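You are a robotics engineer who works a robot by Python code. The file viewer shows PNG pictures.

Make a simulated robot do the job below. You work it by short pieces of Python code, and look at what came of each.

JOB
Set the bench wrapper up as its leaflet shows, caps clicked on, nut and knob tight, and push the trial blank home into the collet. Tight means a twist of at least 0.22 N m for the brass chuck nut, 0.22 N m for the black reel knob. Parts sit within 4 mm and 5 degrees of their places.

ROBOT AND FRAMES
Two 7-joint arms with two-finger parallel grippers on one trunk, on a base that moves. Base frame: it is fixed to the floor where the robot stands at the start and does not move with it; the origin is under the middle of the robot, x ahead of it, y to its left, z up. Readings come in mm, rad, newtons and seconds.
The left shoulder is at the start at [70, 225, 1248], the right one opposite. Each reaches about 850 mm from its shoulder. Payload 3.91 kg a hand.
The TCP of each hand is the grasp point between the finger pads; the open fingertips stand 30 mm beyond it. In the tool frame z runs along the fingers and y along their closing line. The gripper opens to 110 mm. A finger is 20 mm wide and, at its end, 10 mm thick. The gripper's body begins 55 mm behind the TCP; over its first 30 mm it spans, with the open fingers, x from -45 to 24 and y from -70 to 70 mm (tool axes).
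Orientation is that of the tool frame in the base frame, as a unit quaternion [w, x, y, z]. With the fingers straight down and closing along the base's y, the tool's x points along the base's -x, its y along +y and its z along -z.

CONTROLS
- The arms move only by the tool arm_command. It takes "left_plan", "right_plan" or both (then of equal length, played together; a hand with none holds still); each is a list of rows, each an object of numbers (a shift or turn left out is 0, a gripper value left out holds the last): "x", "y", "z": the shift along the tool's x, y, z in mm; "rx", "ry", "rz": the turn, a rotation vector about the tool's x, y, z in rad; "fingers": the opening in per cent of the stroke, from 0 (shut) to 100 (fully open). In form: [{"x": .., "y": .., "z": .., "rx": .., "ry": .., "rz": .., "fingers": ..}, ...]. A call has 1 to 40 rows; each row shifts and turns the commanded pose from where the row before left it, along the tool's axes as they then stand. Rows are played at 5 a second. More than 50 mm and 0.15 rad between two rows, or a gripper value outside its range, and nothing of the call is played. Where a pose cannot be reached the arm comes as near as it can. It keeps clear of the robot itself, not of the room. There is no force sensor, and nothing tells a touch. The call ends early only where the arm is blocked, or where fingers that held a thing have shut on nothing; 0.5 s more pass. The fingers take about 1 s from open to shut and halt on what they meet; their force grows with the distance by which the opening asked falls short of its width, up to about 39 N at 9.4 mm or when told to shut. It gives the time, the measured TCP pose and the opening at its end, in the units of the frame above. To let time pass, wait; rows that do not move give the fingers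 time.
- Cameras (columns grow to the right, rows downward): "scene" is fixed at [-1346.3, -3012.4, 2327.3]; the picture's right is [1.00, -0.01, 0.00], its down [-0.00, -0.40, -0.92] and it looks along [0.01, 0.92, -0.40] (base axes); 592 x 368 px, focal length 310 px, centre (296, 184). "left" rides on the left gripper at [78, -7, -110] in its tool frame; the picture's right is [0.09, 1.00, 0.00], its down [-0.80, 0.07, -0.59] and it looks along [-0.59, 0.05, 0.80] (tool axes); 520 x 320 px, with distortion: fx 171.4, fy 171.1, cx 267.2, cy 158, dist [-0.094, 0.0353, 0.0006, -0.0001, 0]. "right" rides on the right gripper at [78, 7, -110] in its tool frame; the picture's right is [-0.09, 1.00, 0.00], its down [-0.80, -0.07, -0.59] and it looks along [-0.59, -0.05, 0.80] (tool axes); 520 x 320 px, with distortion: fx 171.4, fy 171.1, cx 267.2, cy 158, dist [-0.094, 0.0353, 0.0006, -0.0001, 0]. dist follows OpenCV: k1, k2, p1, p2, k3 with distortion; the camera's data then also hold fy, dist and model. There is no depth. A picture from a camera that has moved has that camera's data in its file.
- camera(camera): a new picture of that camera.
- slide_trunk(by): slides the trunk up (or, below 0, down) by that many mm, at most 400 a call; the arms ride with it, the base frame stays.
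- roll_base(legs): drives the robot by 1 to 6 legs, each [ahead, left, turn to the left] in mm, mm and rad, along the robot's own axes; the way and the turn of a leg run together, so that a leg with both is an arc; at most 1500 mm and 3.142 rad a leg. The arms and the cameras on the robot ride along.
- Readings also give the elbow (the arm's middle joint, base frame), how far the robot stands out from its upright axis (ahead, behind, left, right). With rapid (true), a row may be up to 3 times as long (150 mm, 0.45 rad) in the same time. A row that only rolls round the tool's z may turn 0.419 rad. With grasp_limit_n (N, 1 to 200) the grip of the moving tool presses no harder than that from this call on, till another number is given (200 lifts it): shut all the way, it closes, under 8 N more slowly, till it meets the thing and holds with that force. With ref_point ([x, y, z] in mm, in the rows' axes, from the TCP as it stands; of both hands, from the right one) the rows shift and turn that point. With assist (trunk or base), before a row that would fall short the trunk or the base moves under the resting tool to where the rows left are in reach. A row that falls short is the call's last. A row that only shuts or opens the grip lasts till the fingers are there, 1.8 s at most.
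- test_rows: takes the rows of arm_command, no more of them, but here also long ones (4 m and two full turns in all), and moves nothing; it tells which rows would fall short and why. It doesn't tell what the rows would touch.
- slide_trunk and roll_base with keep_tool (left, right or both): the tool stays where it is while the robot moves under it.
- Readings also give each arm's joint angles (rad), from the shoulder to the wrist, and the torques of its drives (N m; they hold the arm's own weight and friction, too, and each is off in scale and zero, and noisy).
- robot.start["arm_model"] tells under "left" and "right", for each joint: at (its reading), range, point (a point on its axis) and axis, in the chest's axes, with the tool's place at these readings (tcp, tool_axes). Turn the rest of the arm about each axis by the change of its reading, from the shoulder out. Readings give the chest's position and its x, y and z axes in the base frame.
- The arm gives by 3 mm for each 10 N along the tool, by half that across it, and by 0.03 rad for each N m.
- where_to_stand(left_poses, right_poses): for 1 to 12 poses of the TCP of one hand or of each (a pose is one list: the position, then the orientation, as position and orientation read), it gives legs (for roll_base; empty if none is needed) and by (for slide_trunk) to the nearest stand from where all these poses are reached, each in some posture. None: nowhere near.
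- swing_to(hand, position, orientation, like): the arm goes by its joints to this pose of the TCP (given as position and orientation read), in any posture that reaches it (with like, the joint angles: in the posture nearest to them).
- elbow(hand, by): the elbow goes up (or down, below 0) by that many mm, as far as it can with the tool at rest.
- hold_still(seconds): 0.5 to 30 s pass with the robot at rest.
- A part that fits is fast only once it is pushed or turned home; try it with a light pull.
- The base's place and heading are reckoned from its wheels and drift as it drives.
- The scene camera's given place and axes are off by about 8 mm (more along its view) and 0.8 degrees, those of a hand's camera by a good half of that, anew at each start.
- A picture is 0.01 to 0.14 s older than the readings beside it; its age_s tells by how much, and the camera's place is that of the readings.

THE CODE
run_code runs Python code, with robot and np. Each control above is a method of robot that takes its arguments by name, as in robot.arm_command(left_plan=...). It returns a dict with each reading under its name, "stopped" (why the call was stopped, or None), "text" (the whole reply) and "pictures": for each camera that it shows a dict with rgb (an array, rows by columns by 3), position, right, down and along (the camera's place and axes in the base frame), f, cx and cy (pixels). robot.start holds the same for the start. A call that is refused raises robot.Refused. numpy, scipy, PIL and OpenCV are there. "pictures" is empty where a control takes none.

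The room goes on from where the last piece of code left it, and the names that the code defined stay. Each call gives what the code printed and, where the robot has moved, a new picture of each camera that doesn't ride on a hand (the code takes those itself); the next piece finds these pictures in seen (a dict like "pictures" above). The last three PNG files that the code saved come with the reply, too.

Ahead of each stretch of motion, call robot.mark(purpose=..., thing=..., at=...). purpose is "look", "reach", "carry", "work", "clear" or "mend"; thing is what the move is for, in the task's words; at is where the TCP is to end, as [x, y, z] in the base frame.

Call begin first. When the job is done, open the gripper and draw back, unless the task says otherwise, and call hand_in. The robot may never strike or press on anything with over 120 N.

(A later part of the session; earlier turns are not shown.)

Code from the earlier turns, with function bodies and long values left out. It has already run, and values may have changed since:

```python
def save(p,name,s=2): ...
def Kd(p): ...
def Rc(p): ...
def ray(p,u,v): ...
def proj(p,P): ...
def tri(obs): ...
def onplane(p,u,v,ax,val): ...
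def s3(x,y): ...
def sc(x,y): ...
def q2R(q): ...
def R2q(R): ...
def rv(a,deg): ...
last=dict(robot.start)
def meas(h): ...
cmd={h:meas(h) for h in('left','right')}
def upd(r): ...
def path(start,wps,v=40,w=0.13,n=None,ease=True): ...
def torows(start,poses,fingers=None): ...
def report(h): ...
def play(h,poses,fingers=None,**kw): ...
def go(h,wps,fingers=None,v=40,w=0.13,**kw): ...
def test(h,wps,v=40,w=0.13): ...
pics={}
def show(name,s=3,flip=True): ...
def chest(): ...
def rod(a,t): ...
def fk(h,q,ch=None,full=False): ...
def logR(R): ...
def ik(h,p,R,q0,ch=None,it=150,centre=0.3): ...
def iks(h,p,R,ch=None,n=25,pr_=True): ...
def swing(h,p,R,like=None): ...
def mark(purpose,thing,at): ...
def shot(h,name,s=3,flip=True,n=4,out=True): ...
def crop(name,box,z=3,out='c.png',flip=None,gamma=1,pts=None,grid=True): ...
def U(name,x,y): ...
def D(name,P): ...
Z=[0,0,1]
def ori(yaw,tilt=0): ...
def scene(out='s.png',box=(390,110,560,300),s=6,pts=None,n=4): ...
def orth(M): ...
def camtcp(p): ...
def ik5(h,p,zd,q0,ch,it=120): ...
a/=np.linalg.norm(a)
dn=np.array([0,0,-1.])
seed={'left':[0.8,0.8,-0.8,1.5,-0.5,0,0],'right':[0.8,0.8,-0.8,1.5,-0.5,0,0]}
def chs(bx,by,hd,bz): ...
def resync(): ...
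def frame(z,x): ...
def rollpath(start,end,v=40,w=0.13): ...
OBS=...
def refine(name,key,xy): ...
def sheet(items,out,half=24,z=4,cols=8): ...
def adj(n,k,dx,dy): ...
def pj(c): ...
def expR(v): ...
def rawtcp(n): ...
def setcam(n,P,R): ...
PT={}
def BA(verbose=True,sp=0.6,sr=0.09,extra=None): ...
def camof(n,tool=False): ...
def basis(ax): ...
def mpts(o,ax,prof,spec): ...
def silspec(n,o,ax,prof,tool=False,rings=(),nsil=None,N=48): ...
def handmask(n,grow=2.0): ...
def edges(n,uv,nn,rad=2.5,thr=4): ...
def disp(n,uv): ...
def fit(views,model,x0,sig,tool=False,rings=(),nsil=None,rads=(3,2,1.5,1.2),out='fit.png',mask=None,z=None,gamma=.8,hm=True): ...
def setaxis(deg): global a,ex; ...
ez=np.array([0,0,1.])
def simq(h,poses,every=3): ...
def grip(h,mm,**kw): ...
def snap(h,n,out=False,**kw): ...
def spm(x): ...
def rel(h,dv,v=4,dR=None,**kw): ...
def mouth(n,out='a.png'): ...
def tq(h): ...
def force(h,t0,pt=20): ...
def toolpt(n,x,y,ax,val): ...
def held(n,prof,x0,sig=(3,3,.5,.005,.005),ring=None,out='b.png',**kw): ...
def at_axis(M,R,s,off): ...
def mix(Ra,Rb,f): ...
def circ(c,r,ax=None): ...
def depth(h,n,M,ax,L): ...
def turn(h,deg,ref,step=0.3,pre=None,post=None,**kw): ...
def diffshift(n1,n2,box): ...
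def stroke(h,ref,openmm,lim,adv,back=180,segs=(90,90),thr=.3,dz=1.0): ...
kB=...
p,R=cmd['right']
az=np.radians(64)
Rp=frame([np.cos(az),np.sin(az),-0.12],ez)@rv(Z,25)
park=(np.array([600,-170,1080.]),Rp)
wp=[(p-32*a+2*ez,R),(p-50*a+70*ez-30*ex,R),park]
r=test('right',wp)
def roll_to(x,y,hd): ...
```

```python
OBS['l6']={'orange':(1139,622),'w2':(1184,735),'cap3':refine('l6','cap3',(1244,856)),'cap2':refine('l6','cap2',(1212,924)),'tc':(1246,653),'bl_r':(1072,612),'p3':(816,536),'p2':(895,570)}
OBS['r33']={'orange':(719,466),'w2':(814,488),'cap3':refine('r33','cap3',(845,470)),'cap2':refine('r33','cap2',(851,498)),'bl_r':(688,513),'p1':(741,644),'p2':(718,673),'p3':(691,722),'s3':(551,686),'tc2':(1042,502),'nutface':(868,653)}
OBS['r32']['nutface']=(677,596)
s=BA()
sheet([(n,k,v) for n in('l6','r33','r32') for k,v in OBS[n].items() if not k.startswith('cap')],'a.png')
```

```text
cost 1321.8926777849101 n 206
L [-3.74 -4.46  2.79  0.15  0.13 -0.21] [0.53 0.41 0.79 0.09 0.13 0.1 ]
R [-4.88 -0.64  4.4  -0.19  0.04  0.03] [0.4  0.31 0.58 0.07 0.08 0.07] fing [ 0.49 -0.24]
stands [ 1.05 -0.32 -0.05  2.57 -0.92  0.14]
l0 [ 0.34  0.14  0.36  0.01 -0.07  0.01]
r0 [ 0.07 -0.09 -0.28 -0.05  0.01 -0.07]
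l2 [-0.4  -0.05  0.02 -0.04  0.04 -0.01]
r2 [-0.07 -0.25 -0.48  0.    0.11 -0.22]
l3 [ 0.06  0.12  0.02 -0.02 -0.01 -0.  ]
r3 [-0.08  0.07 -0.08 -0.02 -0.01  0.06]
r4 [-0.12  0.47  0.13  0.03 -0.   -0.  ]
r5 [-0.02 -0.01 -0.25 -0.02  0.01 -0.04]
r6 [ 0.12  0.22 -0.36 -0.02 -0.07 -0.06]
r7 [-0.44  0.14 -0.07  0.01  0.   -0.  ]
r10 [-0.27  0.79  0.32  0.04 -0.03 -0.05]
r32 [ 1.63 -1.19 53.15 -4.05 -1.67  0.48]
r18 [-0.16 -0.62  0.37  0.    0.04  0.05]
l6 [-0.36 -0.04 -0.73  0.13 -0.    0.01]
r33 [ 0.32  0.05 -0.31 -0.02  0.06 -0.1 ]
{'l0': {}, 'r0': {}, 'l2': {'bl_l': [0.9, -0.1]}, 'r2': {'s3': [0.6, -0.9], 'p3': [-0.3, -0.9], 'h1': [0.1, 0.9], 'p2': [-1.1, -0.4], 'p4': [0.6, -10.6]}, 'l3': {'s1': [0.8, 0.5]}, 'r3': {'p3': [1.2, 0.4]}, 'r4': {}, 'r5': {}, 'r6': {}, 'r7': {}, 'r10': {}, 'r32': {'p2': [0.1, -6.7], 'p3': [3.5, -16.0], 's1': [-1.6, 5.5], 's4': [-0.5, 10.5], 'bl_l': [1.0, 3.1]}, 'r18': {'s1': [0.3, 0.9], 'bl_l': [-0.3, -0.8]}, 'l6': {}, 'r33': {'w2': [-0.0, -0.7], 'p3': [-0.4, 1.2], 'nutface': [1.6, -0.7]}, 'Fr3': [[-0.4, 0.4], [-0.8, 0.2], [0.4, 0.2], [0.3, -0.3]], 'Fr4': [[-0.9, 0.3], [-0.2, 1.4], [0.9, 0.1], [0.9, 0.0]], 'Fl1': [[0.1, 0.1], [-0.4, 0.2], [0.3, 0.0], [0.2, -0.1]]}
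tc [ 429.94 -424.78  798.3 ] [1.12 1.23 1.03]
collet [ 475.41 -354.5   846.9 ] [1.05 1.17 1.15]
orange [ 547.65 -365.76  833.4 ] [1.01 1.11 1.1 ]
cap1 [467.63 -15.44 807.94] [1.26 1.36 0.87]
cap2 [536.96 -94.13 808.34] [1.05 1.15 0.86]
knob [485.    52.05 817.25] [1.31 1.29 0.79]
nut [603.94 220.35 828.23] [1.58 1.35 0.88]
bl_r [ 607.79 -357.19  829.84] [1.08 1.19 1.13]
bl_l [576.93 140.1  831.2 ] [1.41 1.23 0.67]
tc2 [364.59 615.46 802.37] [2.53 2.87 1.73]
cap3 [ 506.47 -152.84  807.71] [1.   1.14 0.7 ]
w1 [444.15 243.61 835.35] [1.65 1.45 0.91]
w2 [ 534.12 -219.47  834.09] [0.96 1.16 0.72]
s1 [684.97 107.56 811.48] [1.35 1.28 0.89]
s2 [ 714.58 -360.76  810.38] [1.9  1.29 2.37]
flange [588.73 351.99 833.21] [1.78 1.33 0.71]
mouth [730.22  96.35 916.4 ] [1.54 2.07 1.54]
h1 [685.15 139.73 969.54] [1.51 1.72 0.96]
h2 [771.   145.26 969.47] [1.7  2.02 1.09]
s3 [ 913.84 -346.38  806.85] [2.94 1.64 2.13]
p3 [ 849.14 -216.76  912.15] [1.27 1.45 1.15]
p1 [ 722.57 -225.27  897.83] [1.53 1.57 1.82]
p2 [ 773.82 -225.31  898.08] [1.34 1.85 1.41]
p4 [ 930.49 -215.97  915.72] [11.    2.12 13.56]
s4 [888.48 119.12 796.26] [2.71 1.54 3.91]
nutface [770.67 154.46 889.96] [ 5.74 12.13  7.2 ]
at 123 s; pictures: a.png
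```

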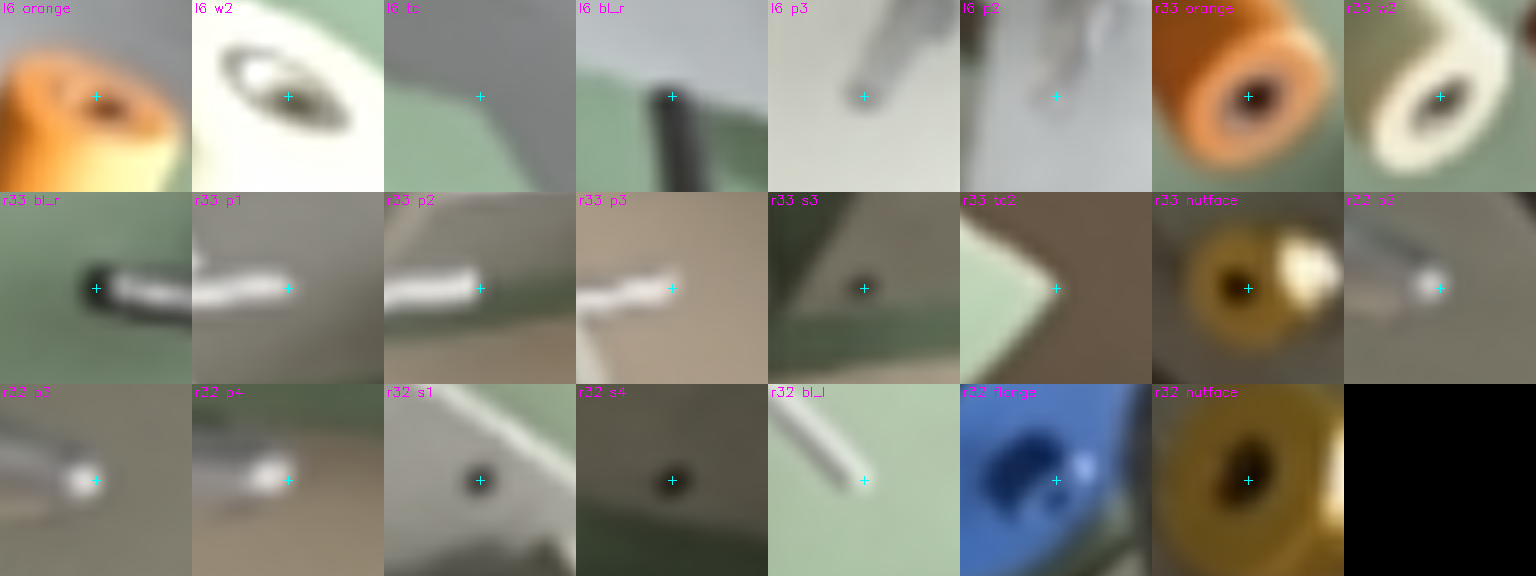

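```python
o=OBS['r32'];o['p1'],o['p2'],o['p3']=(269,358),(194,446),(69,595);del o['p4'];o['flange']=(842,532);OBS['r33']['nutface']=(865,653);OBS['r33']['bl_r']=(686,513);adj('l6','w2',-.5,-1.5);adj('l6','orange',0,1.5);adj('l6','tc',0,2)
for k in('p4','nutface','s4'):PT.pop(k,None)
s=BA()
W1=PT['w1'].copy()
for p in(W1+[0,0,60],W1):
    q,m,x=ik5('left',p,dn,last['left_joint angles'],chest());print(q,m,x)
for k in('p1','p2','p3'):
    q,m,x=ik5('left',PT[k],-a,last['left_joint angles'],chest());print(k,q,m,x)
```

```text
cost 127.68469519169072 n 207
L [-3.61 -4.36  1.72  0.15  0.08 -0.17] [0.53 0.41 0.76 0.09 0.12 0.1 ]
R [-5.5  -0.43  3.5  -0.17  0.16  0.17] [0.36 0.29 0.53 0.07 0.07 0.06] fing [ 0.45 -1.34]
stands [ 0.45 -0.46 -0.07  2.09  0.01  0.  ]
l0 [ 0.19  0.1   0.25  0.02 -0.04 -0.01]
r0 [ 0.07 -0.   -0.17 -0.04 -0.   -0.02]
l2 [-0.25 -0.11 -0.01 -0.03  0.03 -0.01]
r2 [ 0.03 -0.27  0.01 -0.02  0.03 -0.07]
l3 [ 0.09  0.15 -0.04 -0.01 -0.01  0.03]
r3 [-0.16 -0.15  0.4   0.01 -0.08  0.04]
r4 [ 0.04  0.38  0.14  0.03 -0.    0.01]
r5 [ 0.26 -0.06 -0.25 -0.03  0.01 -0.03]
r6 [ 0.34  0.19 -0.22 -0.02 -0.07 -0.06]
r7 [-0.17  0.    0.06 -0.   -0.    0.05]
r10 [-0.49  0.37 -0.16  0.02 -0.   -0.01]
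r32 [ 0.27 -0.06  0.07  0.01 -0.01 -0.02]
r18 [-0.22 -0.56  0.43  0.01  0.05  0.03]
l6 [-0.24  0.08 -0.3   0.07  0.02 -0.01]
r33 [ 0.22 -0.07 -0.19 -0.05  0.02 -0.06]
{'l0': {'bl_l': [-0.8, 0.3]}, 'r0': {}, 'l2': {'bl_l': [0.8, -0.2]}, 'r2': {'s3': [0.2, -1.0], 'h1': [0.0, 0.7]}, 'l3': {}, 'r3': {'p3': [0.1, 1.0]}, 'r4': {}, 'r5': {}, 'r6': {}, 'r7': {}, 'r10': {}, 'r32': {}, 'r18': {'bl_l': [-0.3, -0.9]}, 'l6': {}, 'r33': {'bl_r': [-0.7, -0.1]}, 'Fr3': [[-0.2, 0.1], [-0.6, -0.1], [0.2, 0.2], [0.2, -0.3]], 'Fr4': [[-0.8, 0.1], [-0.1, 1.2], [0.7, 0.0], [0.8, -0.0]], 'Fl1': [[0.0, 0.1], [-0.4, 0.1], [0.2, 0.1], [0.2, -0.1]]}
tc [ 428.39 -424.88  799.05] [1.06 1.16 1.  ]
collet [ 474.19 -354.84  848.19] [1.   1.1  1.12]
orange [ 546.24 -366.41  834.31] [0.96 1.04 1.03]
cap1 [466.98 -15.73 808.61] [1.21 1.29 0.85]
cap2 [536.35 -94.72 809.08] [1.01 1.09 0.85]
knob [484.54  51.64 817.88] [1.24 1.21 0.78]
nut [603.97 219.69 828.68] [1.5  1.28 0.86]
bl_r [ 606.97 -358.27  830.56] [1.06 1.14 1.14]
bl_l [576.43 139.21 831.35] [1.33 1.15 0.65]
tc2 [364.71 614.83 803.94] [2.4  2.82 1.68]
cap3 [ 505.89 -153.24  808.68] [0.95 1.07 0.67]
w1 [443.83 243.26 835.79] [1.56 1.38 0.89]
w2 [ 533.4  -220.23  835.22] [0.92 1.08 0.67]
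s1 [684.42 106.28 811.6 ] [1.27 1.18 0.79]
s2 [ 713.61 -362.18  811.44] [1.89 1.22 2.37]
flange [588.92 351.43 833.52] [1.69 1.26 0.68]
mouth [730.47  96.01 915.58] [1.47 2.   1.51]
h1 [685.33 139.4  969.24] [1.44 1.66 0.95]
h2 [771.68 145.05 968.87] [1.64 1.95 1.07]
s3 [ 911.2  -348.85  809.64] [2.72 1.47 1.97]
p3 [ 851.19 -218.48  914.4 ] [1.18 1.24 1.  ]
p1 [ 721.67 -226.83  899.35] [1.29 1.23 1.75]
p2 [ 774.06 -223.83  900.22] [1.08 1.19 1.13]
s4 [878.96 118.11 810.22] [1.78 1.39 1.85]
nutface [733.47  82.45 913.87] [3.06 6.86 4.14]
[ 0.8   2.27 -1.63  2.31 -0.75 -0.06  0.  ] 0.19831507656575686 [0.28 0.96 0.  ]
[ 0.77  2.08 -1.78  2.19 -0.59 -0.16  0.  ] 0.3201008184241183 [0.26 0.96 0.  ]
p1 [ 0.79  0.85 -1.54  1.38  0.3   0.76  0.  ] 1.0228703655323066 [ 0.87  0.05 -0.5 ]
p2 [ 0.81  0.75 -1.44  1.17  0.19  0.88  0.  ] 1.1278582553044325 [ 0.86  0.05 -0.5 ]
p3 [ 0.91  0.56 -1.33  0.77 -0.05  1.08  0.  ] 0.7381760079065912 [ 0.82  0.05 -0.57]
at 123 s; pictures: none, as the robot has not moved
```

```python
Rg=frame(dn,[0.0,1,0])
hov=(W1+[0,0,62],Rg)
p0,R0=cmd['left']
wp=[(np.array([560,190,1000.]),mix(R0,Rg,.7)),hov]
simq('left',path(cmd['left'],wp))
r=test('left',wp)
if 'every row' in r['text']:
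    mark('reach','white roller',W1);go('left',wp,fingers=72);snap('left','l7',out=True)
```

```text
[ 755.23   80.58 1083.31] [ 1.63  1.47 -1.4   1.71 -1.39  0.33  0.99] 0.0 0.08 elb [ 442.36  298.14 1253.85] j5 [ 692.4   176.22 1319.2 ] j6 [ 719.7   163.59 1250.49]
[ 661.23  133.27 1043.2 ] [ 1.07  1.77 -0.98  1.99 -1.35  0.33  0.85] 0.0 0.11 elb [ 364.02  322.03 1277.49] j5 [ 618.97  194.13 1294.51] j6 [ 640.64  191.95 1222.74]
[ 567.22  185.95 1003.08] [ 0.66  2.19 -0.97  2.24 -0.98  0.36  0.72] 0.0 0.27 elb [ 296.76  296.36 1381.16] j5 [ 540.76  206.76 1262.47] j6 [ 558.59  216.97 1190.34]
[484.64 224.55 933.7 ] [ 0.74  2.27 -1.39  2.33 -0.84  0.09  0.45] 0.0 0.19 elb [ 267.1   293.41 1380.48] j5 [ 478.7   232.74 1198.3 ] j6 [ 482.31  234.83 1123.41]
[443.83 243.26 897.79] [ 0.66  2.27 -1.56  2.32 -0.66 -0.04  0.32] 0.0 0.19 elb [ 274.98  290.62 1388.18] j5 [ 444.82  246.17 1162.73] j6 [ 443.88  243.3  1087.79]
every row is in reach
left pos [442.1 246.8 896.6] err [-1.73  3.54 -1.19] rot err deg [-0.16  0.   -0.16] open 72.0 stopped None t 126.3
   q [ 0.88  2.28 -1.68  2.31 -0.8  -0.07  0.25] tq [-1.55  7.27  4.91  0.04  0.03 -0.08  0.1 ]
l7 tcp [441.85 246.29 896.59] off [-1.98  3.04 -1.2 ] [-0.11 -0.02 -0.15]
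at 126 s; pictures: scene, l7.png
```

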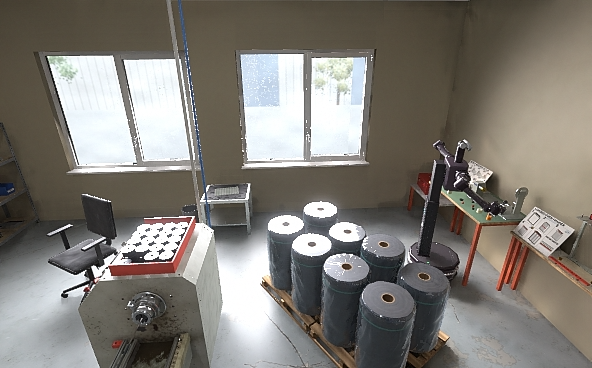

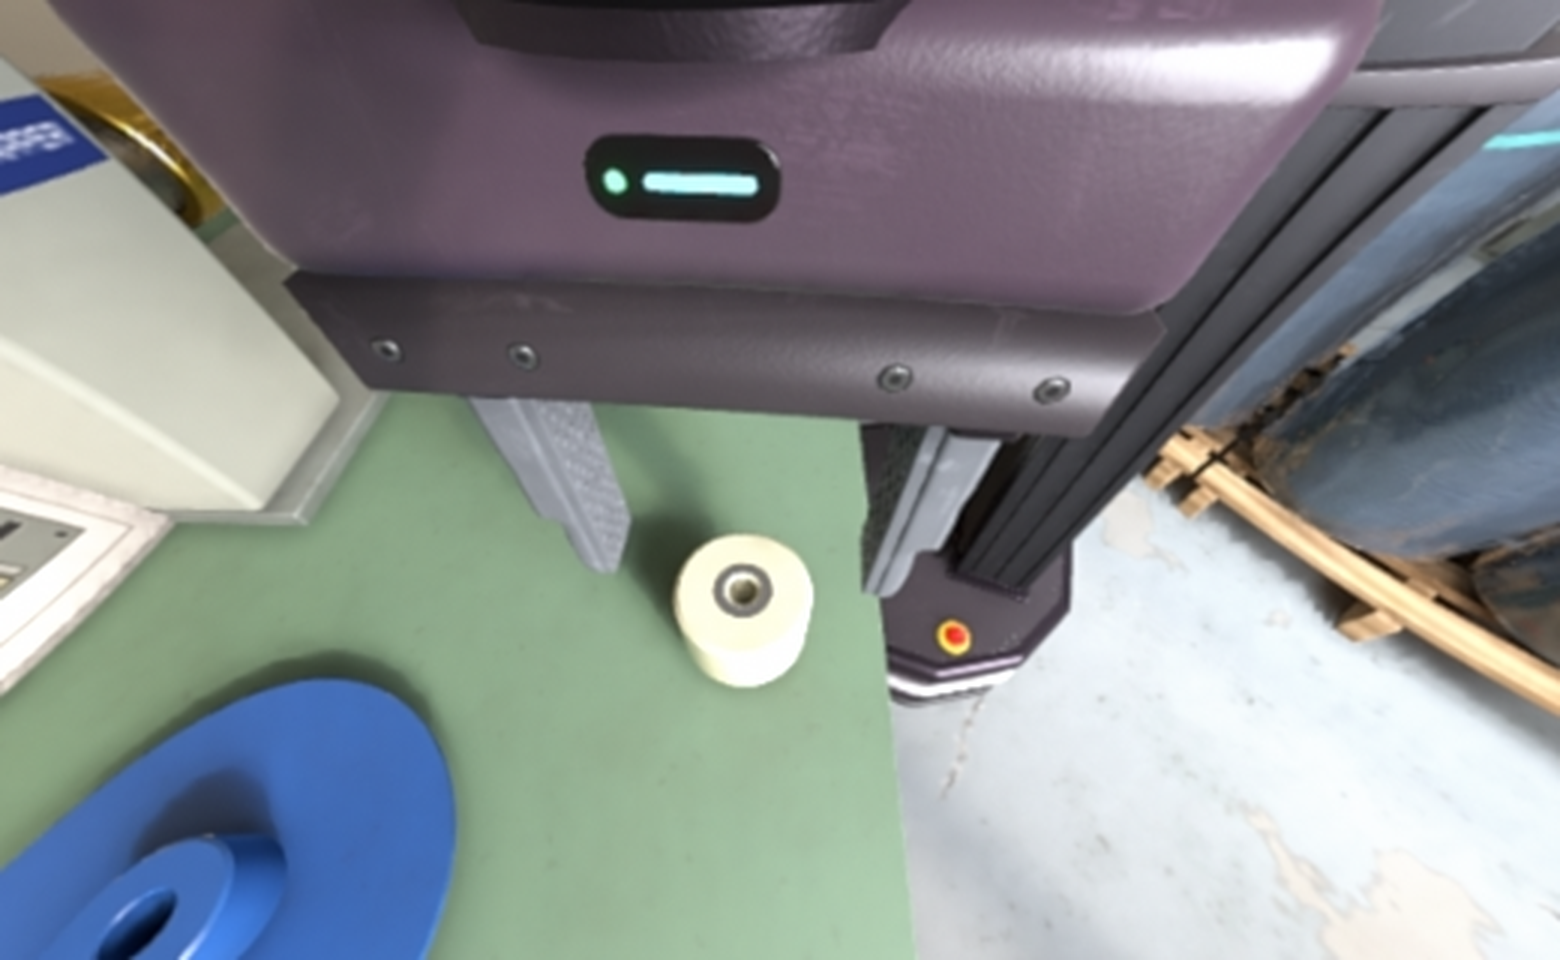

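```python
def trim(h,n,f=.6,fr=.5):
    P,R=pics[n]['est'];p,Rc_=cmd[h];cmd[h]=(p+f*(P-p),mix(Rc_,R,fr))
wp_=[(0,23.5),(1.5,25),(34.3,25),(35.8,23.5)]
def standing(n,prof,x0,ring=None,out='b.png',sz=.4):
    if ring:return fit([n],lambda x:(x[:3],dn,prof+[(0,x[3])]),[*x0,ring],[3,3,sz,.5],rings=(len(prof),),nsil=len(prof),out=out)[:3]
    return fit([n],lambda x:(x[:3],dn,prof),x0,[3,3,sz],out=out)
x=standing('l7',wp_,W1,10.8)
trim('left','l7')
tgt=(np.array([x[0],x[1],835.0]),Rg)
mark('reach','white roller',tgt[0])
go('left',[tgt],v=18)
grip('left',0,grasp_limit_n=200)
snap('left','l8')
xh=held('l8',wp_,[0,0,-0.8,0,0],sig=(3,3,.7,.005,.005),ring=10.8,out='a.png')
```

```text
fit [442.19 242.85 834.2   10.61] sd [0.09 0.29 0.68 0.11] rms px 0.30
left pos [444.  242.1 835.5] err [ 1.81 -0.75  0.5 ] rot err deg [-0.08 -0.08 -0.  ] open 72.0 stopped None t 127.7
   q [ 0.87  2.09 -1.84  2.19 -0.63 -0.17  0.24] tq [-0.91  8.01  4.2   1.11  0.09 -0.07  0.07]
left pos [443.5 242.4 835.8] err [ 1.31 -0.45  0.8 ] rot err deg [-0. -0. -0.] open 49.2 stopped None t 128.9
   q [ 0.87  2.09 -1.84  2.19 -0.63 -0.17  0.24] tq [-0.5   8.32  3.96  1.15 -0.03  0.11  0.04]
l8 tcp [443.15 242.47 835.61] off [ 0.96 -0.38  0.61] [-0.01  0.05 -0.08]
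fit [-0.74  0.31  0.94  0.01 -0.   10.81] sd [0.46 0.11 0.65 0.01 0.   0.11] rms px 0.19
at 129 s; pictures: scene, b.png, a.png
```

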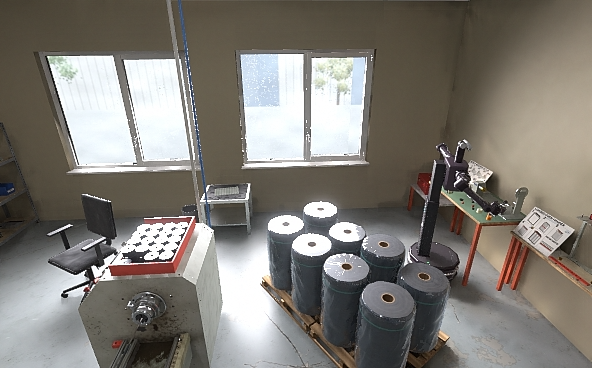

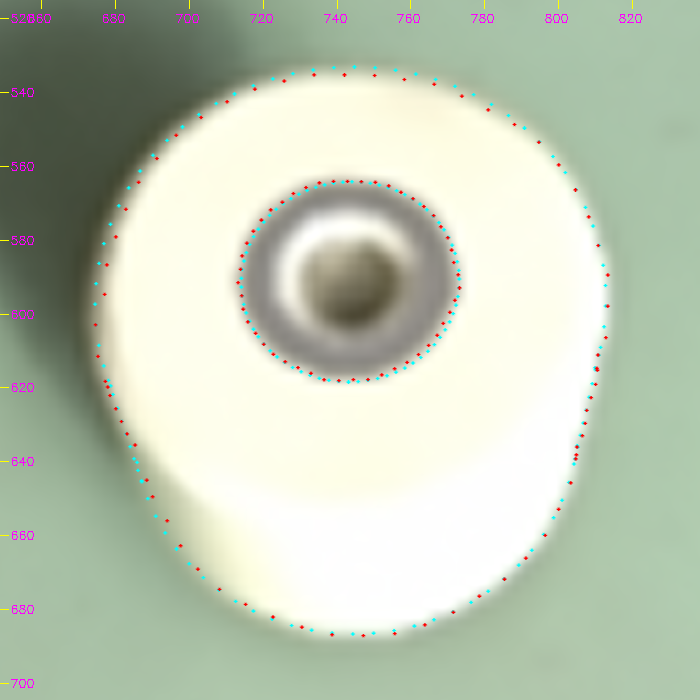

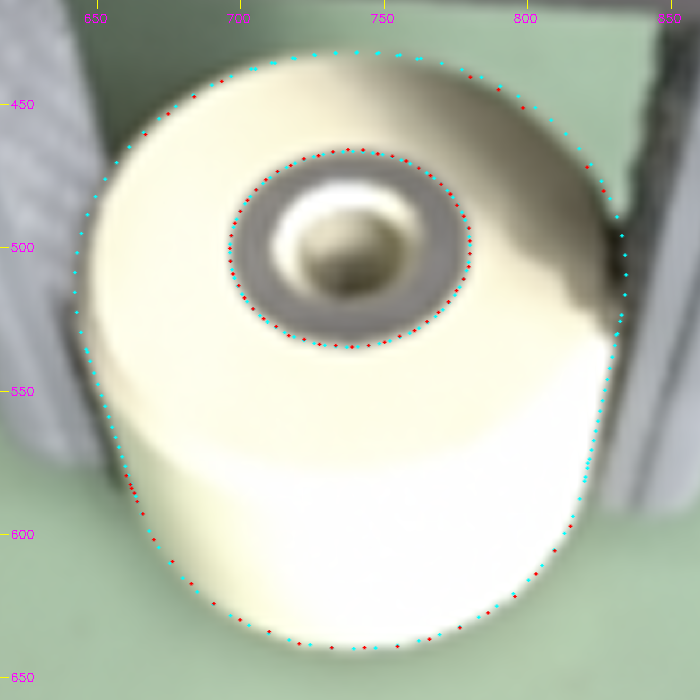

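```python
OBS['l7']={'w1':(743.2,591),'flange':(137,925)}
Rx=frame(-a,ex)
P1=PT['p1'].copy()
st=(P1+72*a+88*ez-8*ex,Rx)
p0,R0=cmd['left']
wp=[(p0+[10,-5,55],R0),(np.array([560,70,950.]),mix(R0,Rx,.3)),(np.array([660,-100,1000.]),mix(R0,Rx,.75)),st]
simq('left',path(cmd['left'],wp))
r=test('left',wp)
if 'every row' in r['text']:
    mark('carry','white roller',P1-15*a);go('left',wp,v=35,w=.12);snap('left','l9',out=True);snap('right','r34')
    crop('r34',(640,540,1000,860),3,'a.png')
```

```text
[445.69 241.1  854.27] [ 0.74  2.12 -1.71  2.23 -0.63 -0.14  0.29] 0.0 0.28 elb [ 291.57  309.58 1349.95] j5 [ 448.63  250.82 1118.59] j6 [ 445.73  241.13 1044.27]
[494.38 172.16 913.48] [ 0.75  2.22 -1.5   2.4  -0.63 -0.02  0.29] 0.0 0.11 elb [ 272.08  299.32 1370.44] j5 [ 459.39  212.02 1173.12] j6 [ 468.85  199.77 1099.73]
[555.44  77.09 947.46] [ 0.88  2.11 -1.45  2.46 -0.54  0.02  0.24] 0.0 0.06 elb [ 284.29  313.29 1337.2 ] j5 [ 480.16  174.7  1182.04] j6 [ 502.1   147.96 1115.49]
[598.3    4.9  969.15] [ 0.86  1.97 -1.47  2.4  -0.27  0.11  0.05] 0.0 0.11 elb [ 319.1   320.69 1313.1 ] j5 [ 498.64  162.07 1157.37] j6 [ 530.46  121.82 1102.66]
[639.68 -65.46 989.84] [ 0.75  1.74 -1.38  2.26 -0.03  0.24 -0.14] 0.0 0.25 elb [ 376.64  319.45 1272.44] j5 [ 538.14  140.57 1118.93] j6 [ 575.87   90.23 1078.08]
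[ 678.67 -121.03  995.2 ] [ 0.65  1.44 -1.27  2.    0.09  0.48 -0.35] 0.0 0.51 elb [ 430.18  299.7  1206.61] j5 [ 593.75  113.5  1064.43] j6 [ 636.96   60.19 1034.16]
[ 709.22 -155.46  987.35] [ 0.63  1.17 -1.2   1.7   0.07  0.78 -0.55] 0.0 0.81 elb [ 466.93  262.   1144.93] j5 [ 649.43   84.69 1014.94] j6 [697.51  34.17 987.35]
every row is in reach
left pos [ 708.9 -157.8  986.3] err [-0.32 -2.34 -1.05] rot err deg [-0.08  0.08  0.1 ] open 49.2 stopped None t 133.7
   q [ 1.05  1.19 -1.76  1.7   0.4   0.75 -0.37] tq [12.68  4.59  8.59  2.32  1.96  0.36  0.07]
l9 tcp [ 709.02 -157.53  986.17] off [-0.2  -2.07 -1.18] [-0.06  0.03  0.07]
r34 tcp [ 442.58 -601.37 1080.14] off [-0.12  1.33  1.64] [-0.1  -0.06  0.01]
at 134 s; pictures: scene, l9.png, a.png
```

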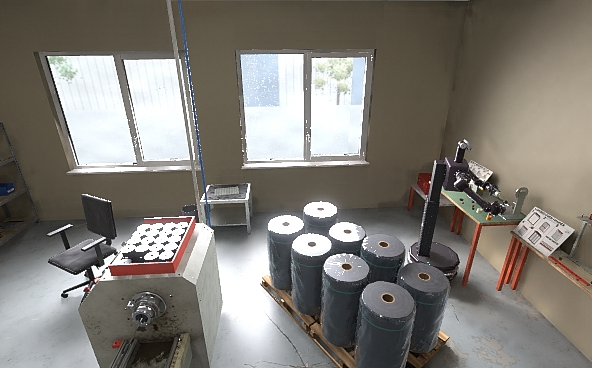

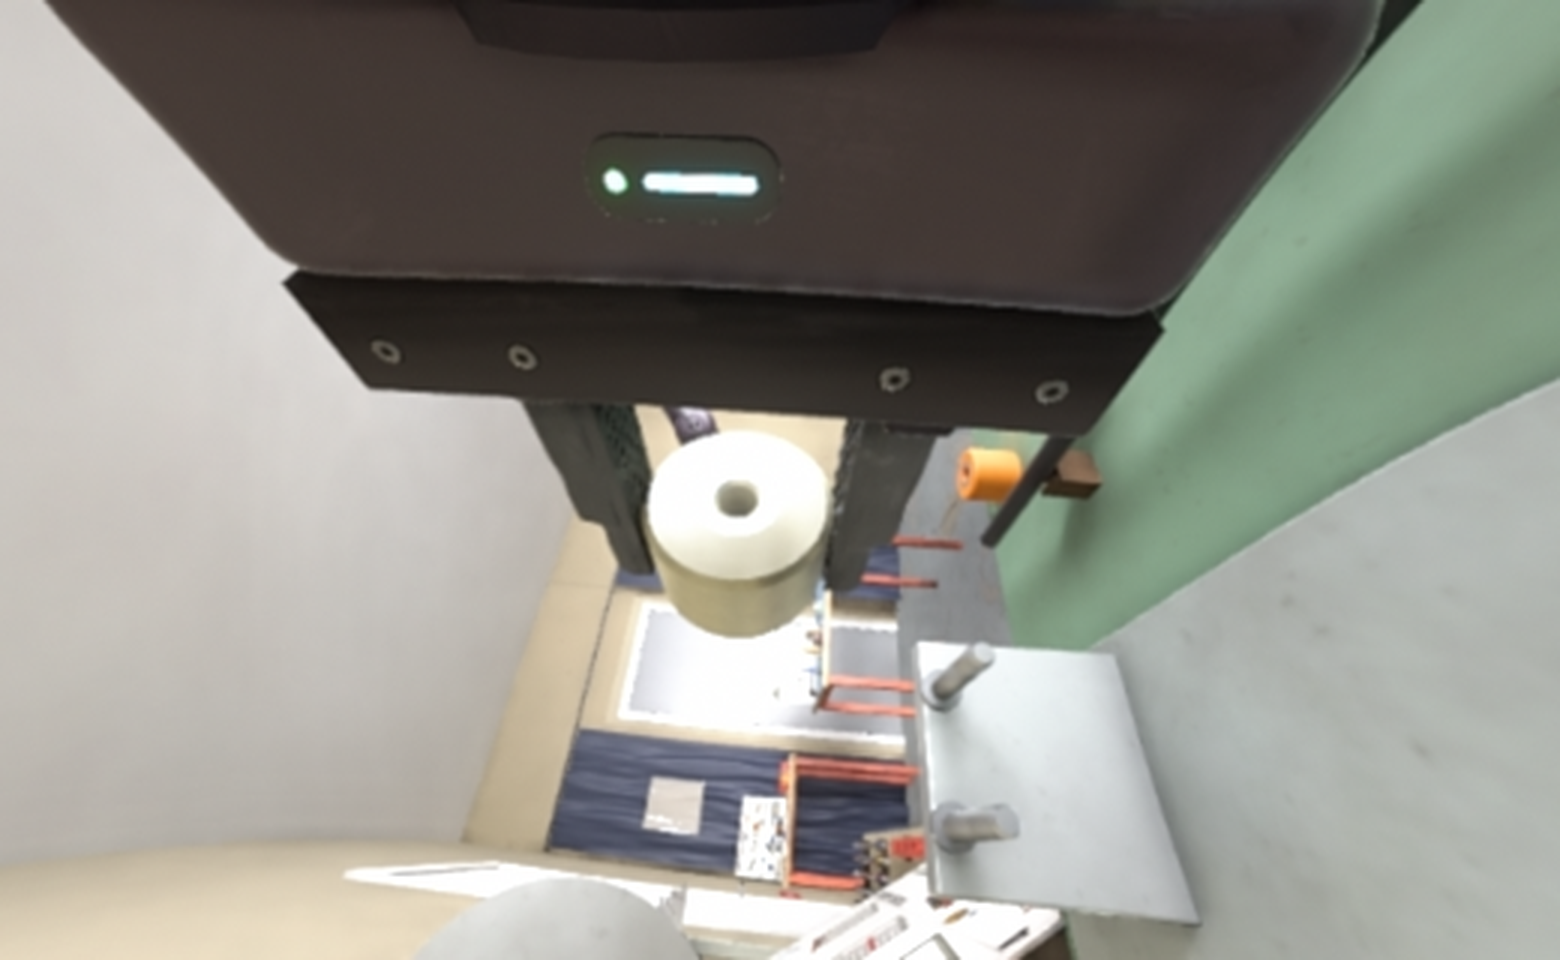

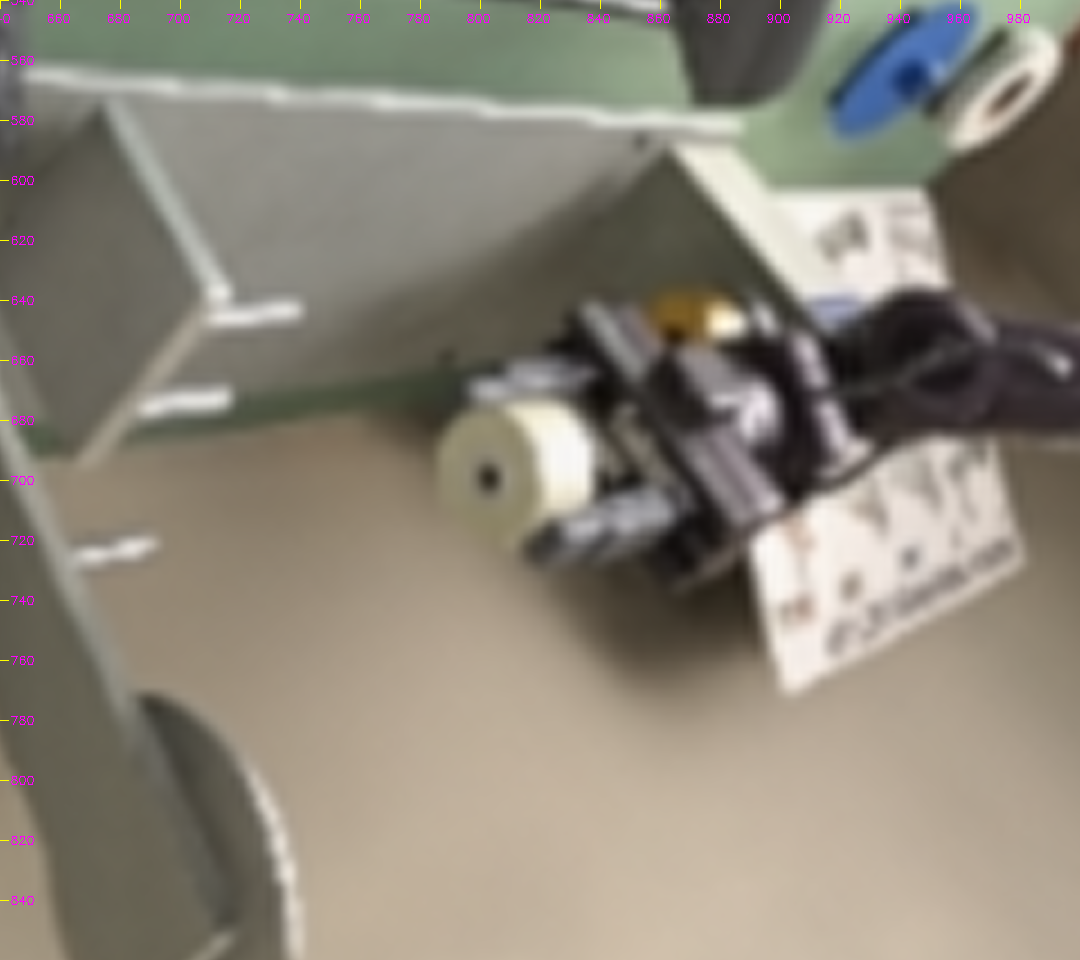

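```python
crop('l9',(900,620,1040,880),5,'a.png',gamma=1.5,pts=[PT['p1'],PT['p2']])
P,R=pics['l9']['est']
crop('r34',(760,650,860,750),9,'b.png',pts=[P+R@[-.4,.1,36.3]])
xh2=held('l9',wp_,[-.5,0,.6,0,0],sig=(3,3,.5,.005,.005),out='c.png')
```

```text
fit [-0.83  0.35  0.77 -0.    0.  ] sd [0.26 0.19 0.35 0.   0.  ] rms px 0.20
at 134 s; pictures: a.png, b.png, c.png
```

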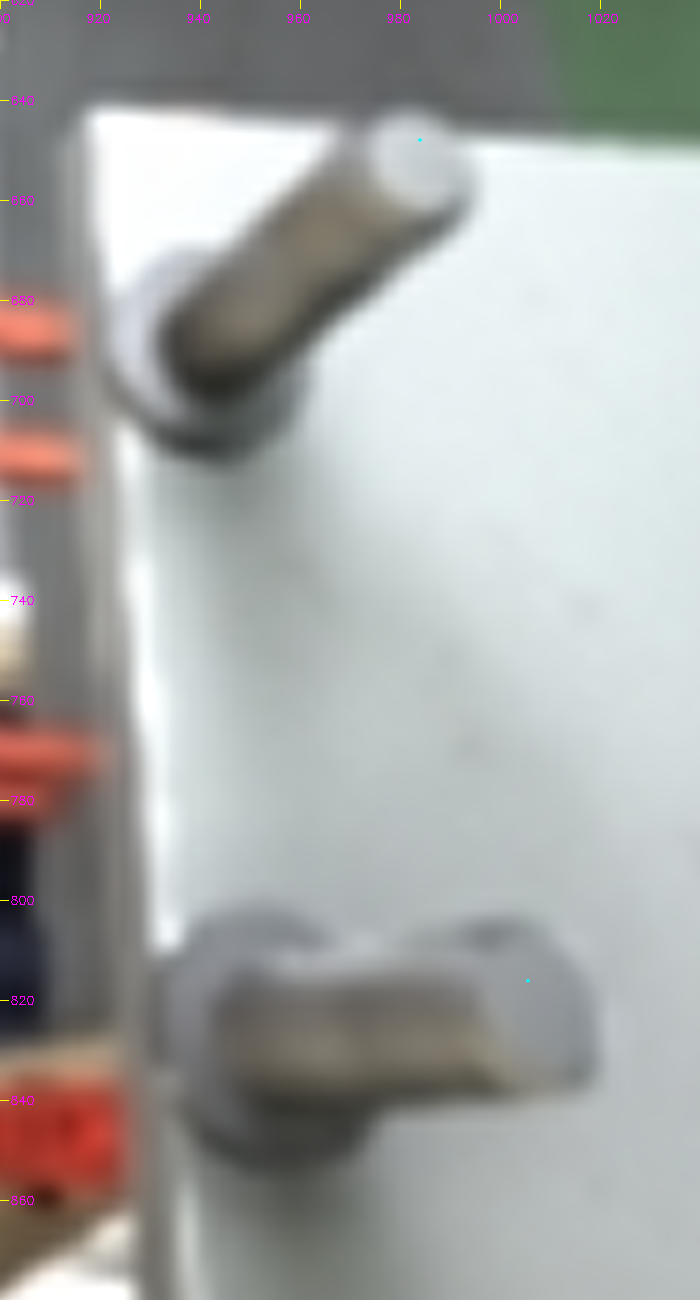

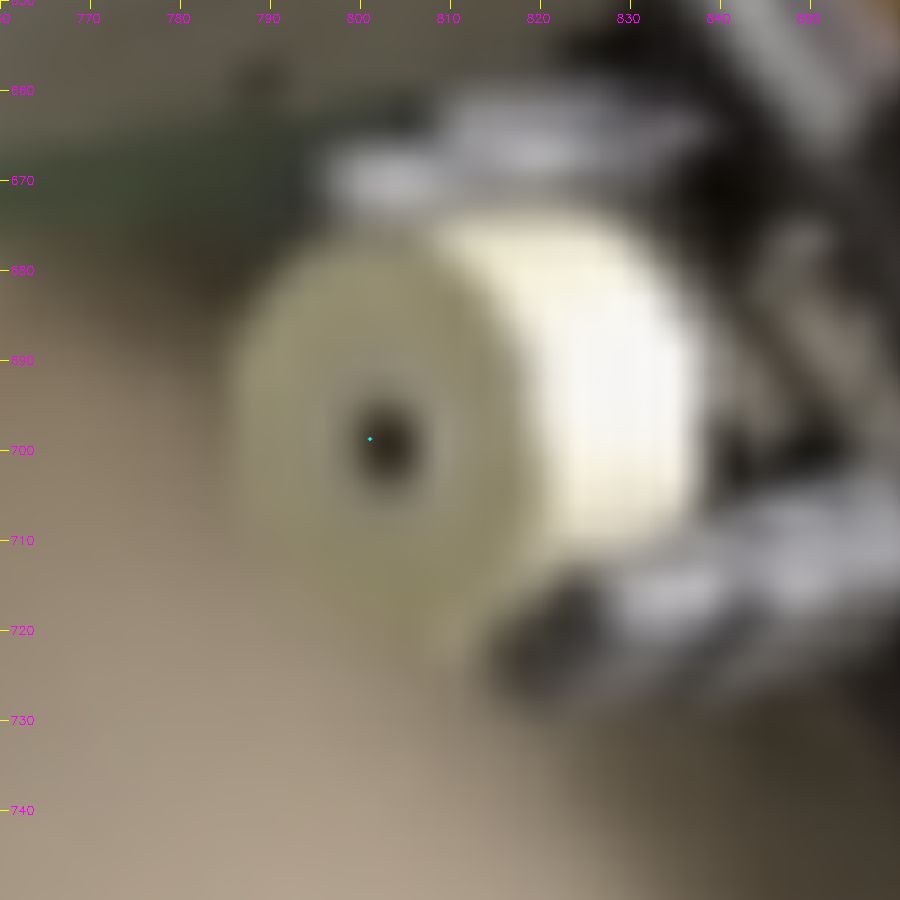

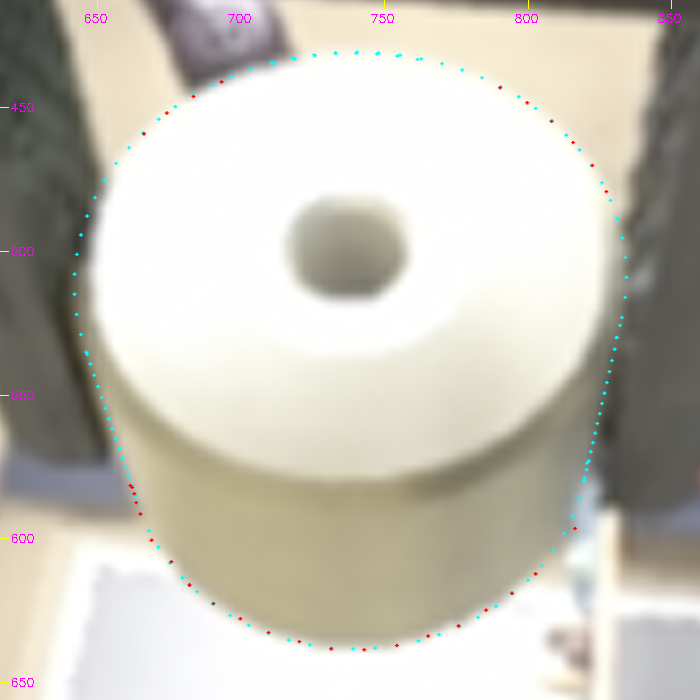

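```python
OBS['l9']={'p1':(984,652.5,.25),'p2':(1007.5,820.5,.25),'orange':(966,473),'bl_r':(987,543)}
for n in('r2','r3','r32','r33'):
    for k in('p1','p2','p3'):
        if k in OBS[n]:OBS[n][k]=(*OBS[n][k][:2],0.7)
def cons(X): return np.array([(X['p1'][2]-X['p2'][2])/.2,((X['p1']-X['p2'])@a)/.2])
s=BA(False,extra=cons);print([PT[k] for k in('p1','p2','p3')],((PT['p1']+PT['p2'])/2-PT['mouth'])@ex)
print(pics['l9']['est'][0]-rawtcp('l9')[0])
for k,q in(('p1',(942,690)),('p2',(953,827))):
    o,r=ray(*U('l9',*q));t=np.linalg.lstsq(np.c_[r,a],PT[k]-o,rcond=None);print('pin length',t[0][1],t[1])
trim('left','l9',.5)
P1=PT['p1'].copy();off=np.array([-.6,.2,36.4])
pre=at_axis(P1,Rx,-10,off)
mark('carry','white roller',P1-15*a)
go('left',[(pre[0]+8*a+15*ez,Rx),pre],v=22);snap('left','l10',out=True);snap('right','r35')
P,R=pics['l10']['est'];print('pin in tool',R.T@(P1-P))
crop('r35',(690,600,810,700),9,'b.png',pts=[P+R@off,PT['p1'],PT['p2']])
crop('l10',(640,660,860,900),4,'a.png',gamma=1.5,pts=[PT['p1'],PT['p2']]);
```

```text
cost 135.88837965967625 n 221
L [-3.71 -4.27  1.33  0.2   0.09 -0.21] [0.5  0.39 0.64 0.08 0.11 0.09]
R [-5.53 -0.35  3.2  -0.14  0.17  0.16] [0.36 0.28 0.51 0.06 0.07 0.06] fing [ 0.44 -1.67]
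stands [-0.1  -1.21 -0.06  1.62 -0.76  0.01]
[array([ 722.42, -227.64,  898.78]), array([ 774.75, -224.44,  898.88]), array([ 850.8 , -219.36,  914.57])] -1.4216804312483557
[-0.33  0.11 -0.22]
pin length 50.481691261785144 [0.11]
pin length 51.904576731072105 [0.01]
left pos [ 722.  -181.6  898.1] err [ 1.86 -0.3  -0.48] rot err deg [-0.01  0.24  0.1 ] open 49.2 stopped None t 135.5
   q [ 0.87  0.93 -1.72  1.39  0.5   0.81 -0.39] tq [14.6   4.71  7.74  2.46  1.9   0.51  0.05]
l10 tcp [ 722.38 -182.03  897.89] off [ 2.24 -0.73 -0.69] [0.04 0.15 0.1 ]
r35 tcp [ 442.97 -602.11 1079.4 ] off [0.27 0.59 0.9 ] [-0.09 -0.05  0.01]
pin in tool [-2.87  0.92 45.53]
at 136 s; pictures: scene, l10.png, b.png, a.png
```

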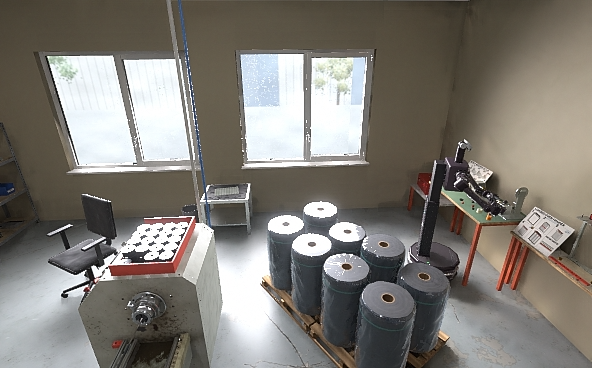

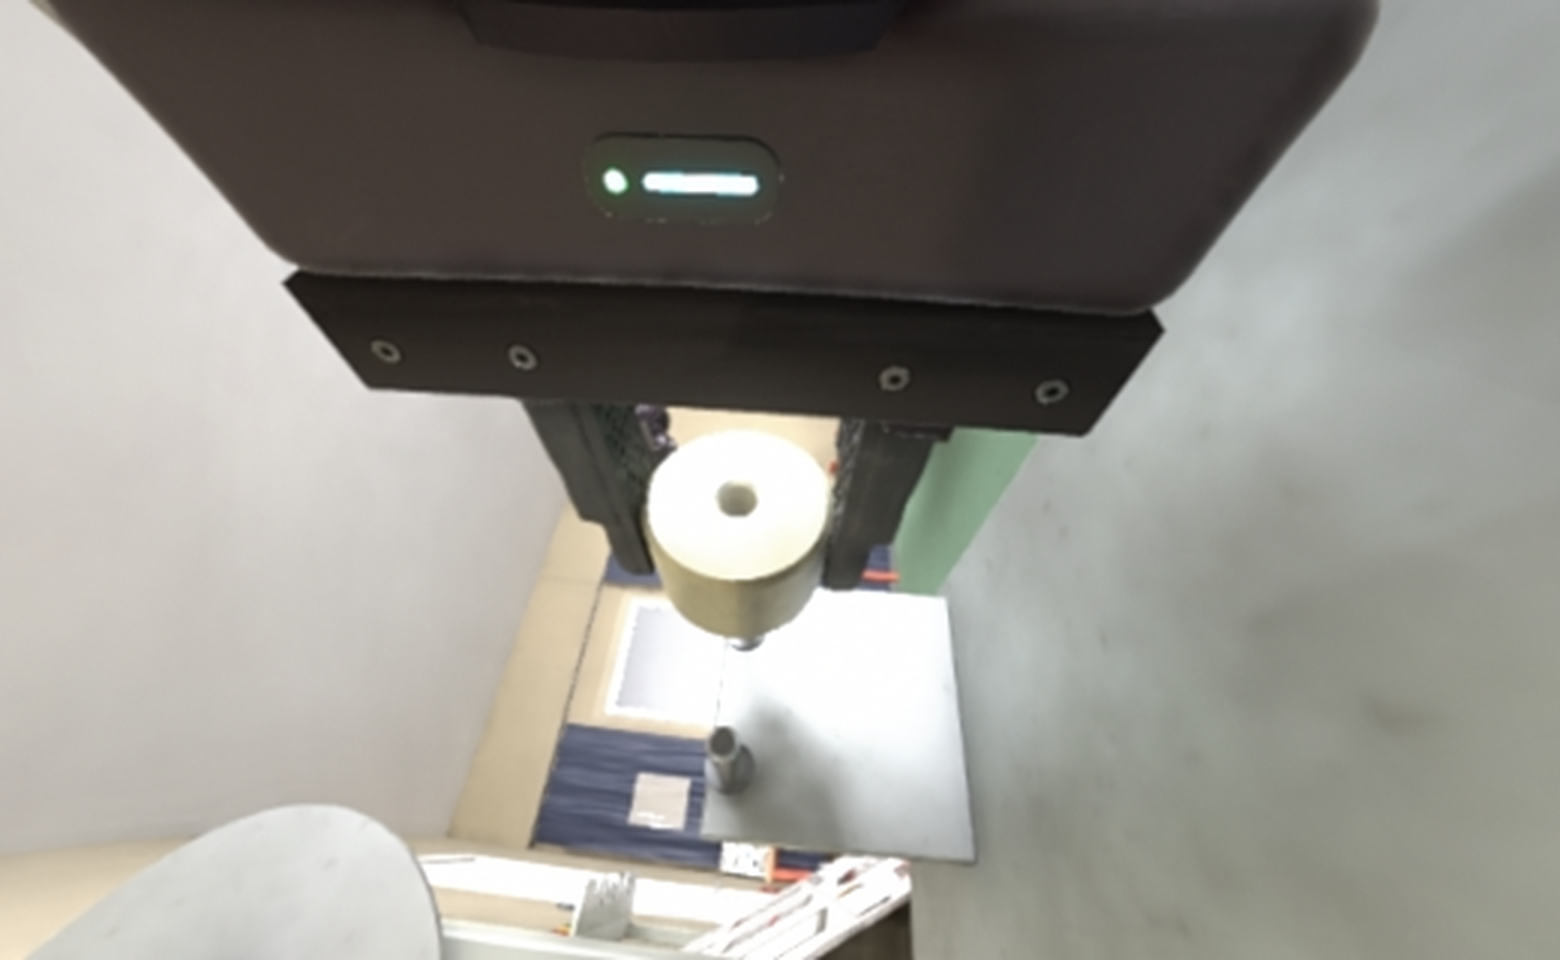

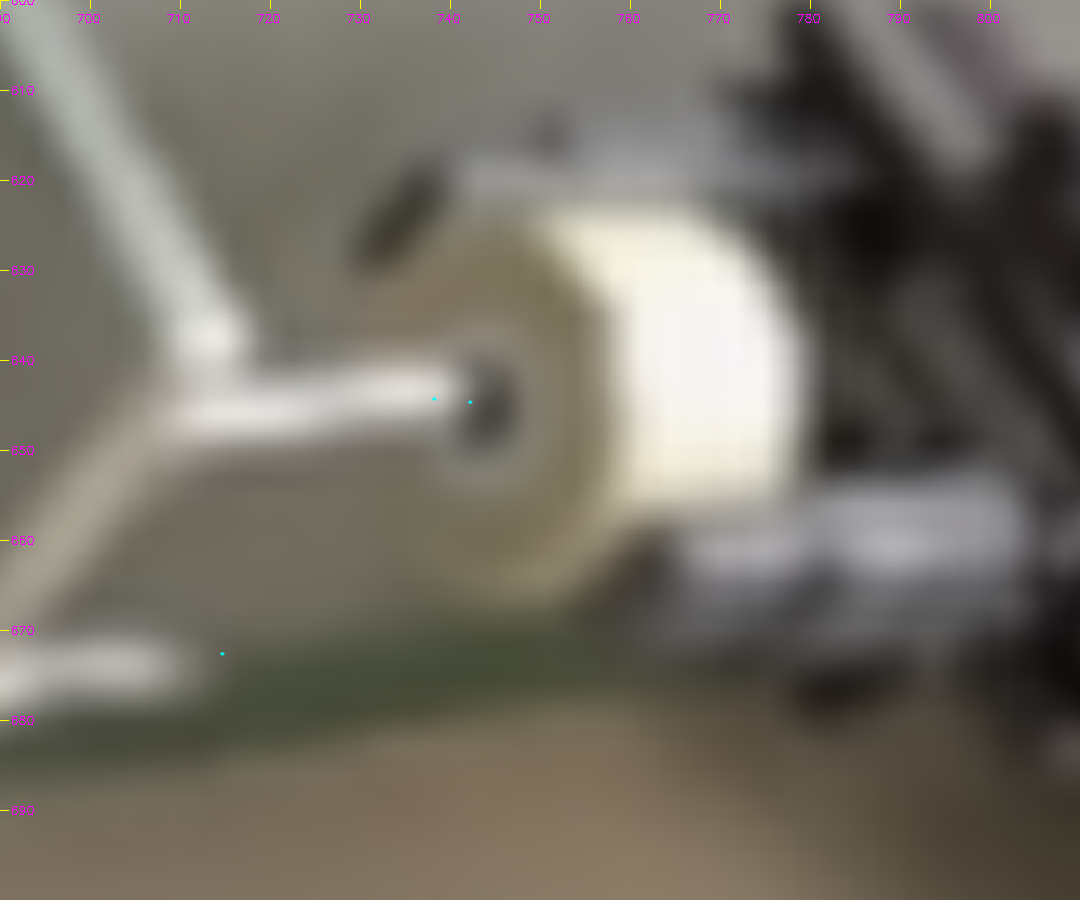

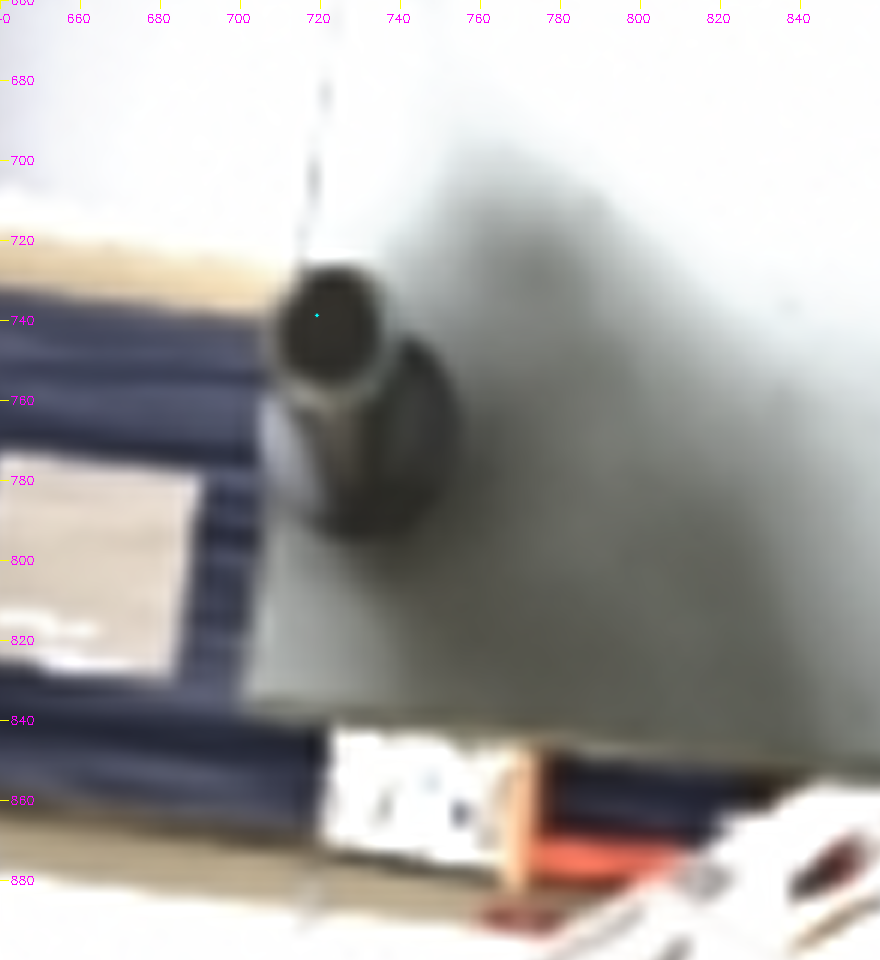

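```python
OBS['l10']={'p2':(722.3,741,.2),'b3':(947,598),'b4':(975,861)};OBS['l9'].update(b3=(1114,656),b4=(1199,923))
t0=tq('left');p,R=cmd['left']
p1=p-1.4*ex
mark('work','white roller',p1-61*a)
go('left',[(p1-4*a,R),(p1-17*a,R)],v=4.5);F=force('left',t0)
snap('left','l11');depth('left','l11',P1,-a,36.4)
crop('l11',(600,420,900,900),2,'a.png',gamma=1.5,pts=[PT['p1'],PT['p2']]);
```

```text
left pos [ 722.2 -199.   898.5] err [ 2.4  -0.65 -0.08] rot err deg [-0.17  0.16  0.18] open 49.2 stopped None t 137.0
   q [ 0.88  0.9  -1.72  1.39  0.49  0.78 -0.4 ] tq [12.76  3.73  6.77  2.46  1.59  0.65  0.07]
   force by hand (ex,a,z) [-1.27 -0.29 -1.27] dtq7 0.02
l11 tcp [ 721.94 -199.35  897.16] off [ 2.14 -1.   -1.42] [-0.11  0.05  0.17]
   depth 8.1 cmd depth 7.0 axis in tool [-1.35  1.57]
at 137 s; pictures: scene, a.png
```

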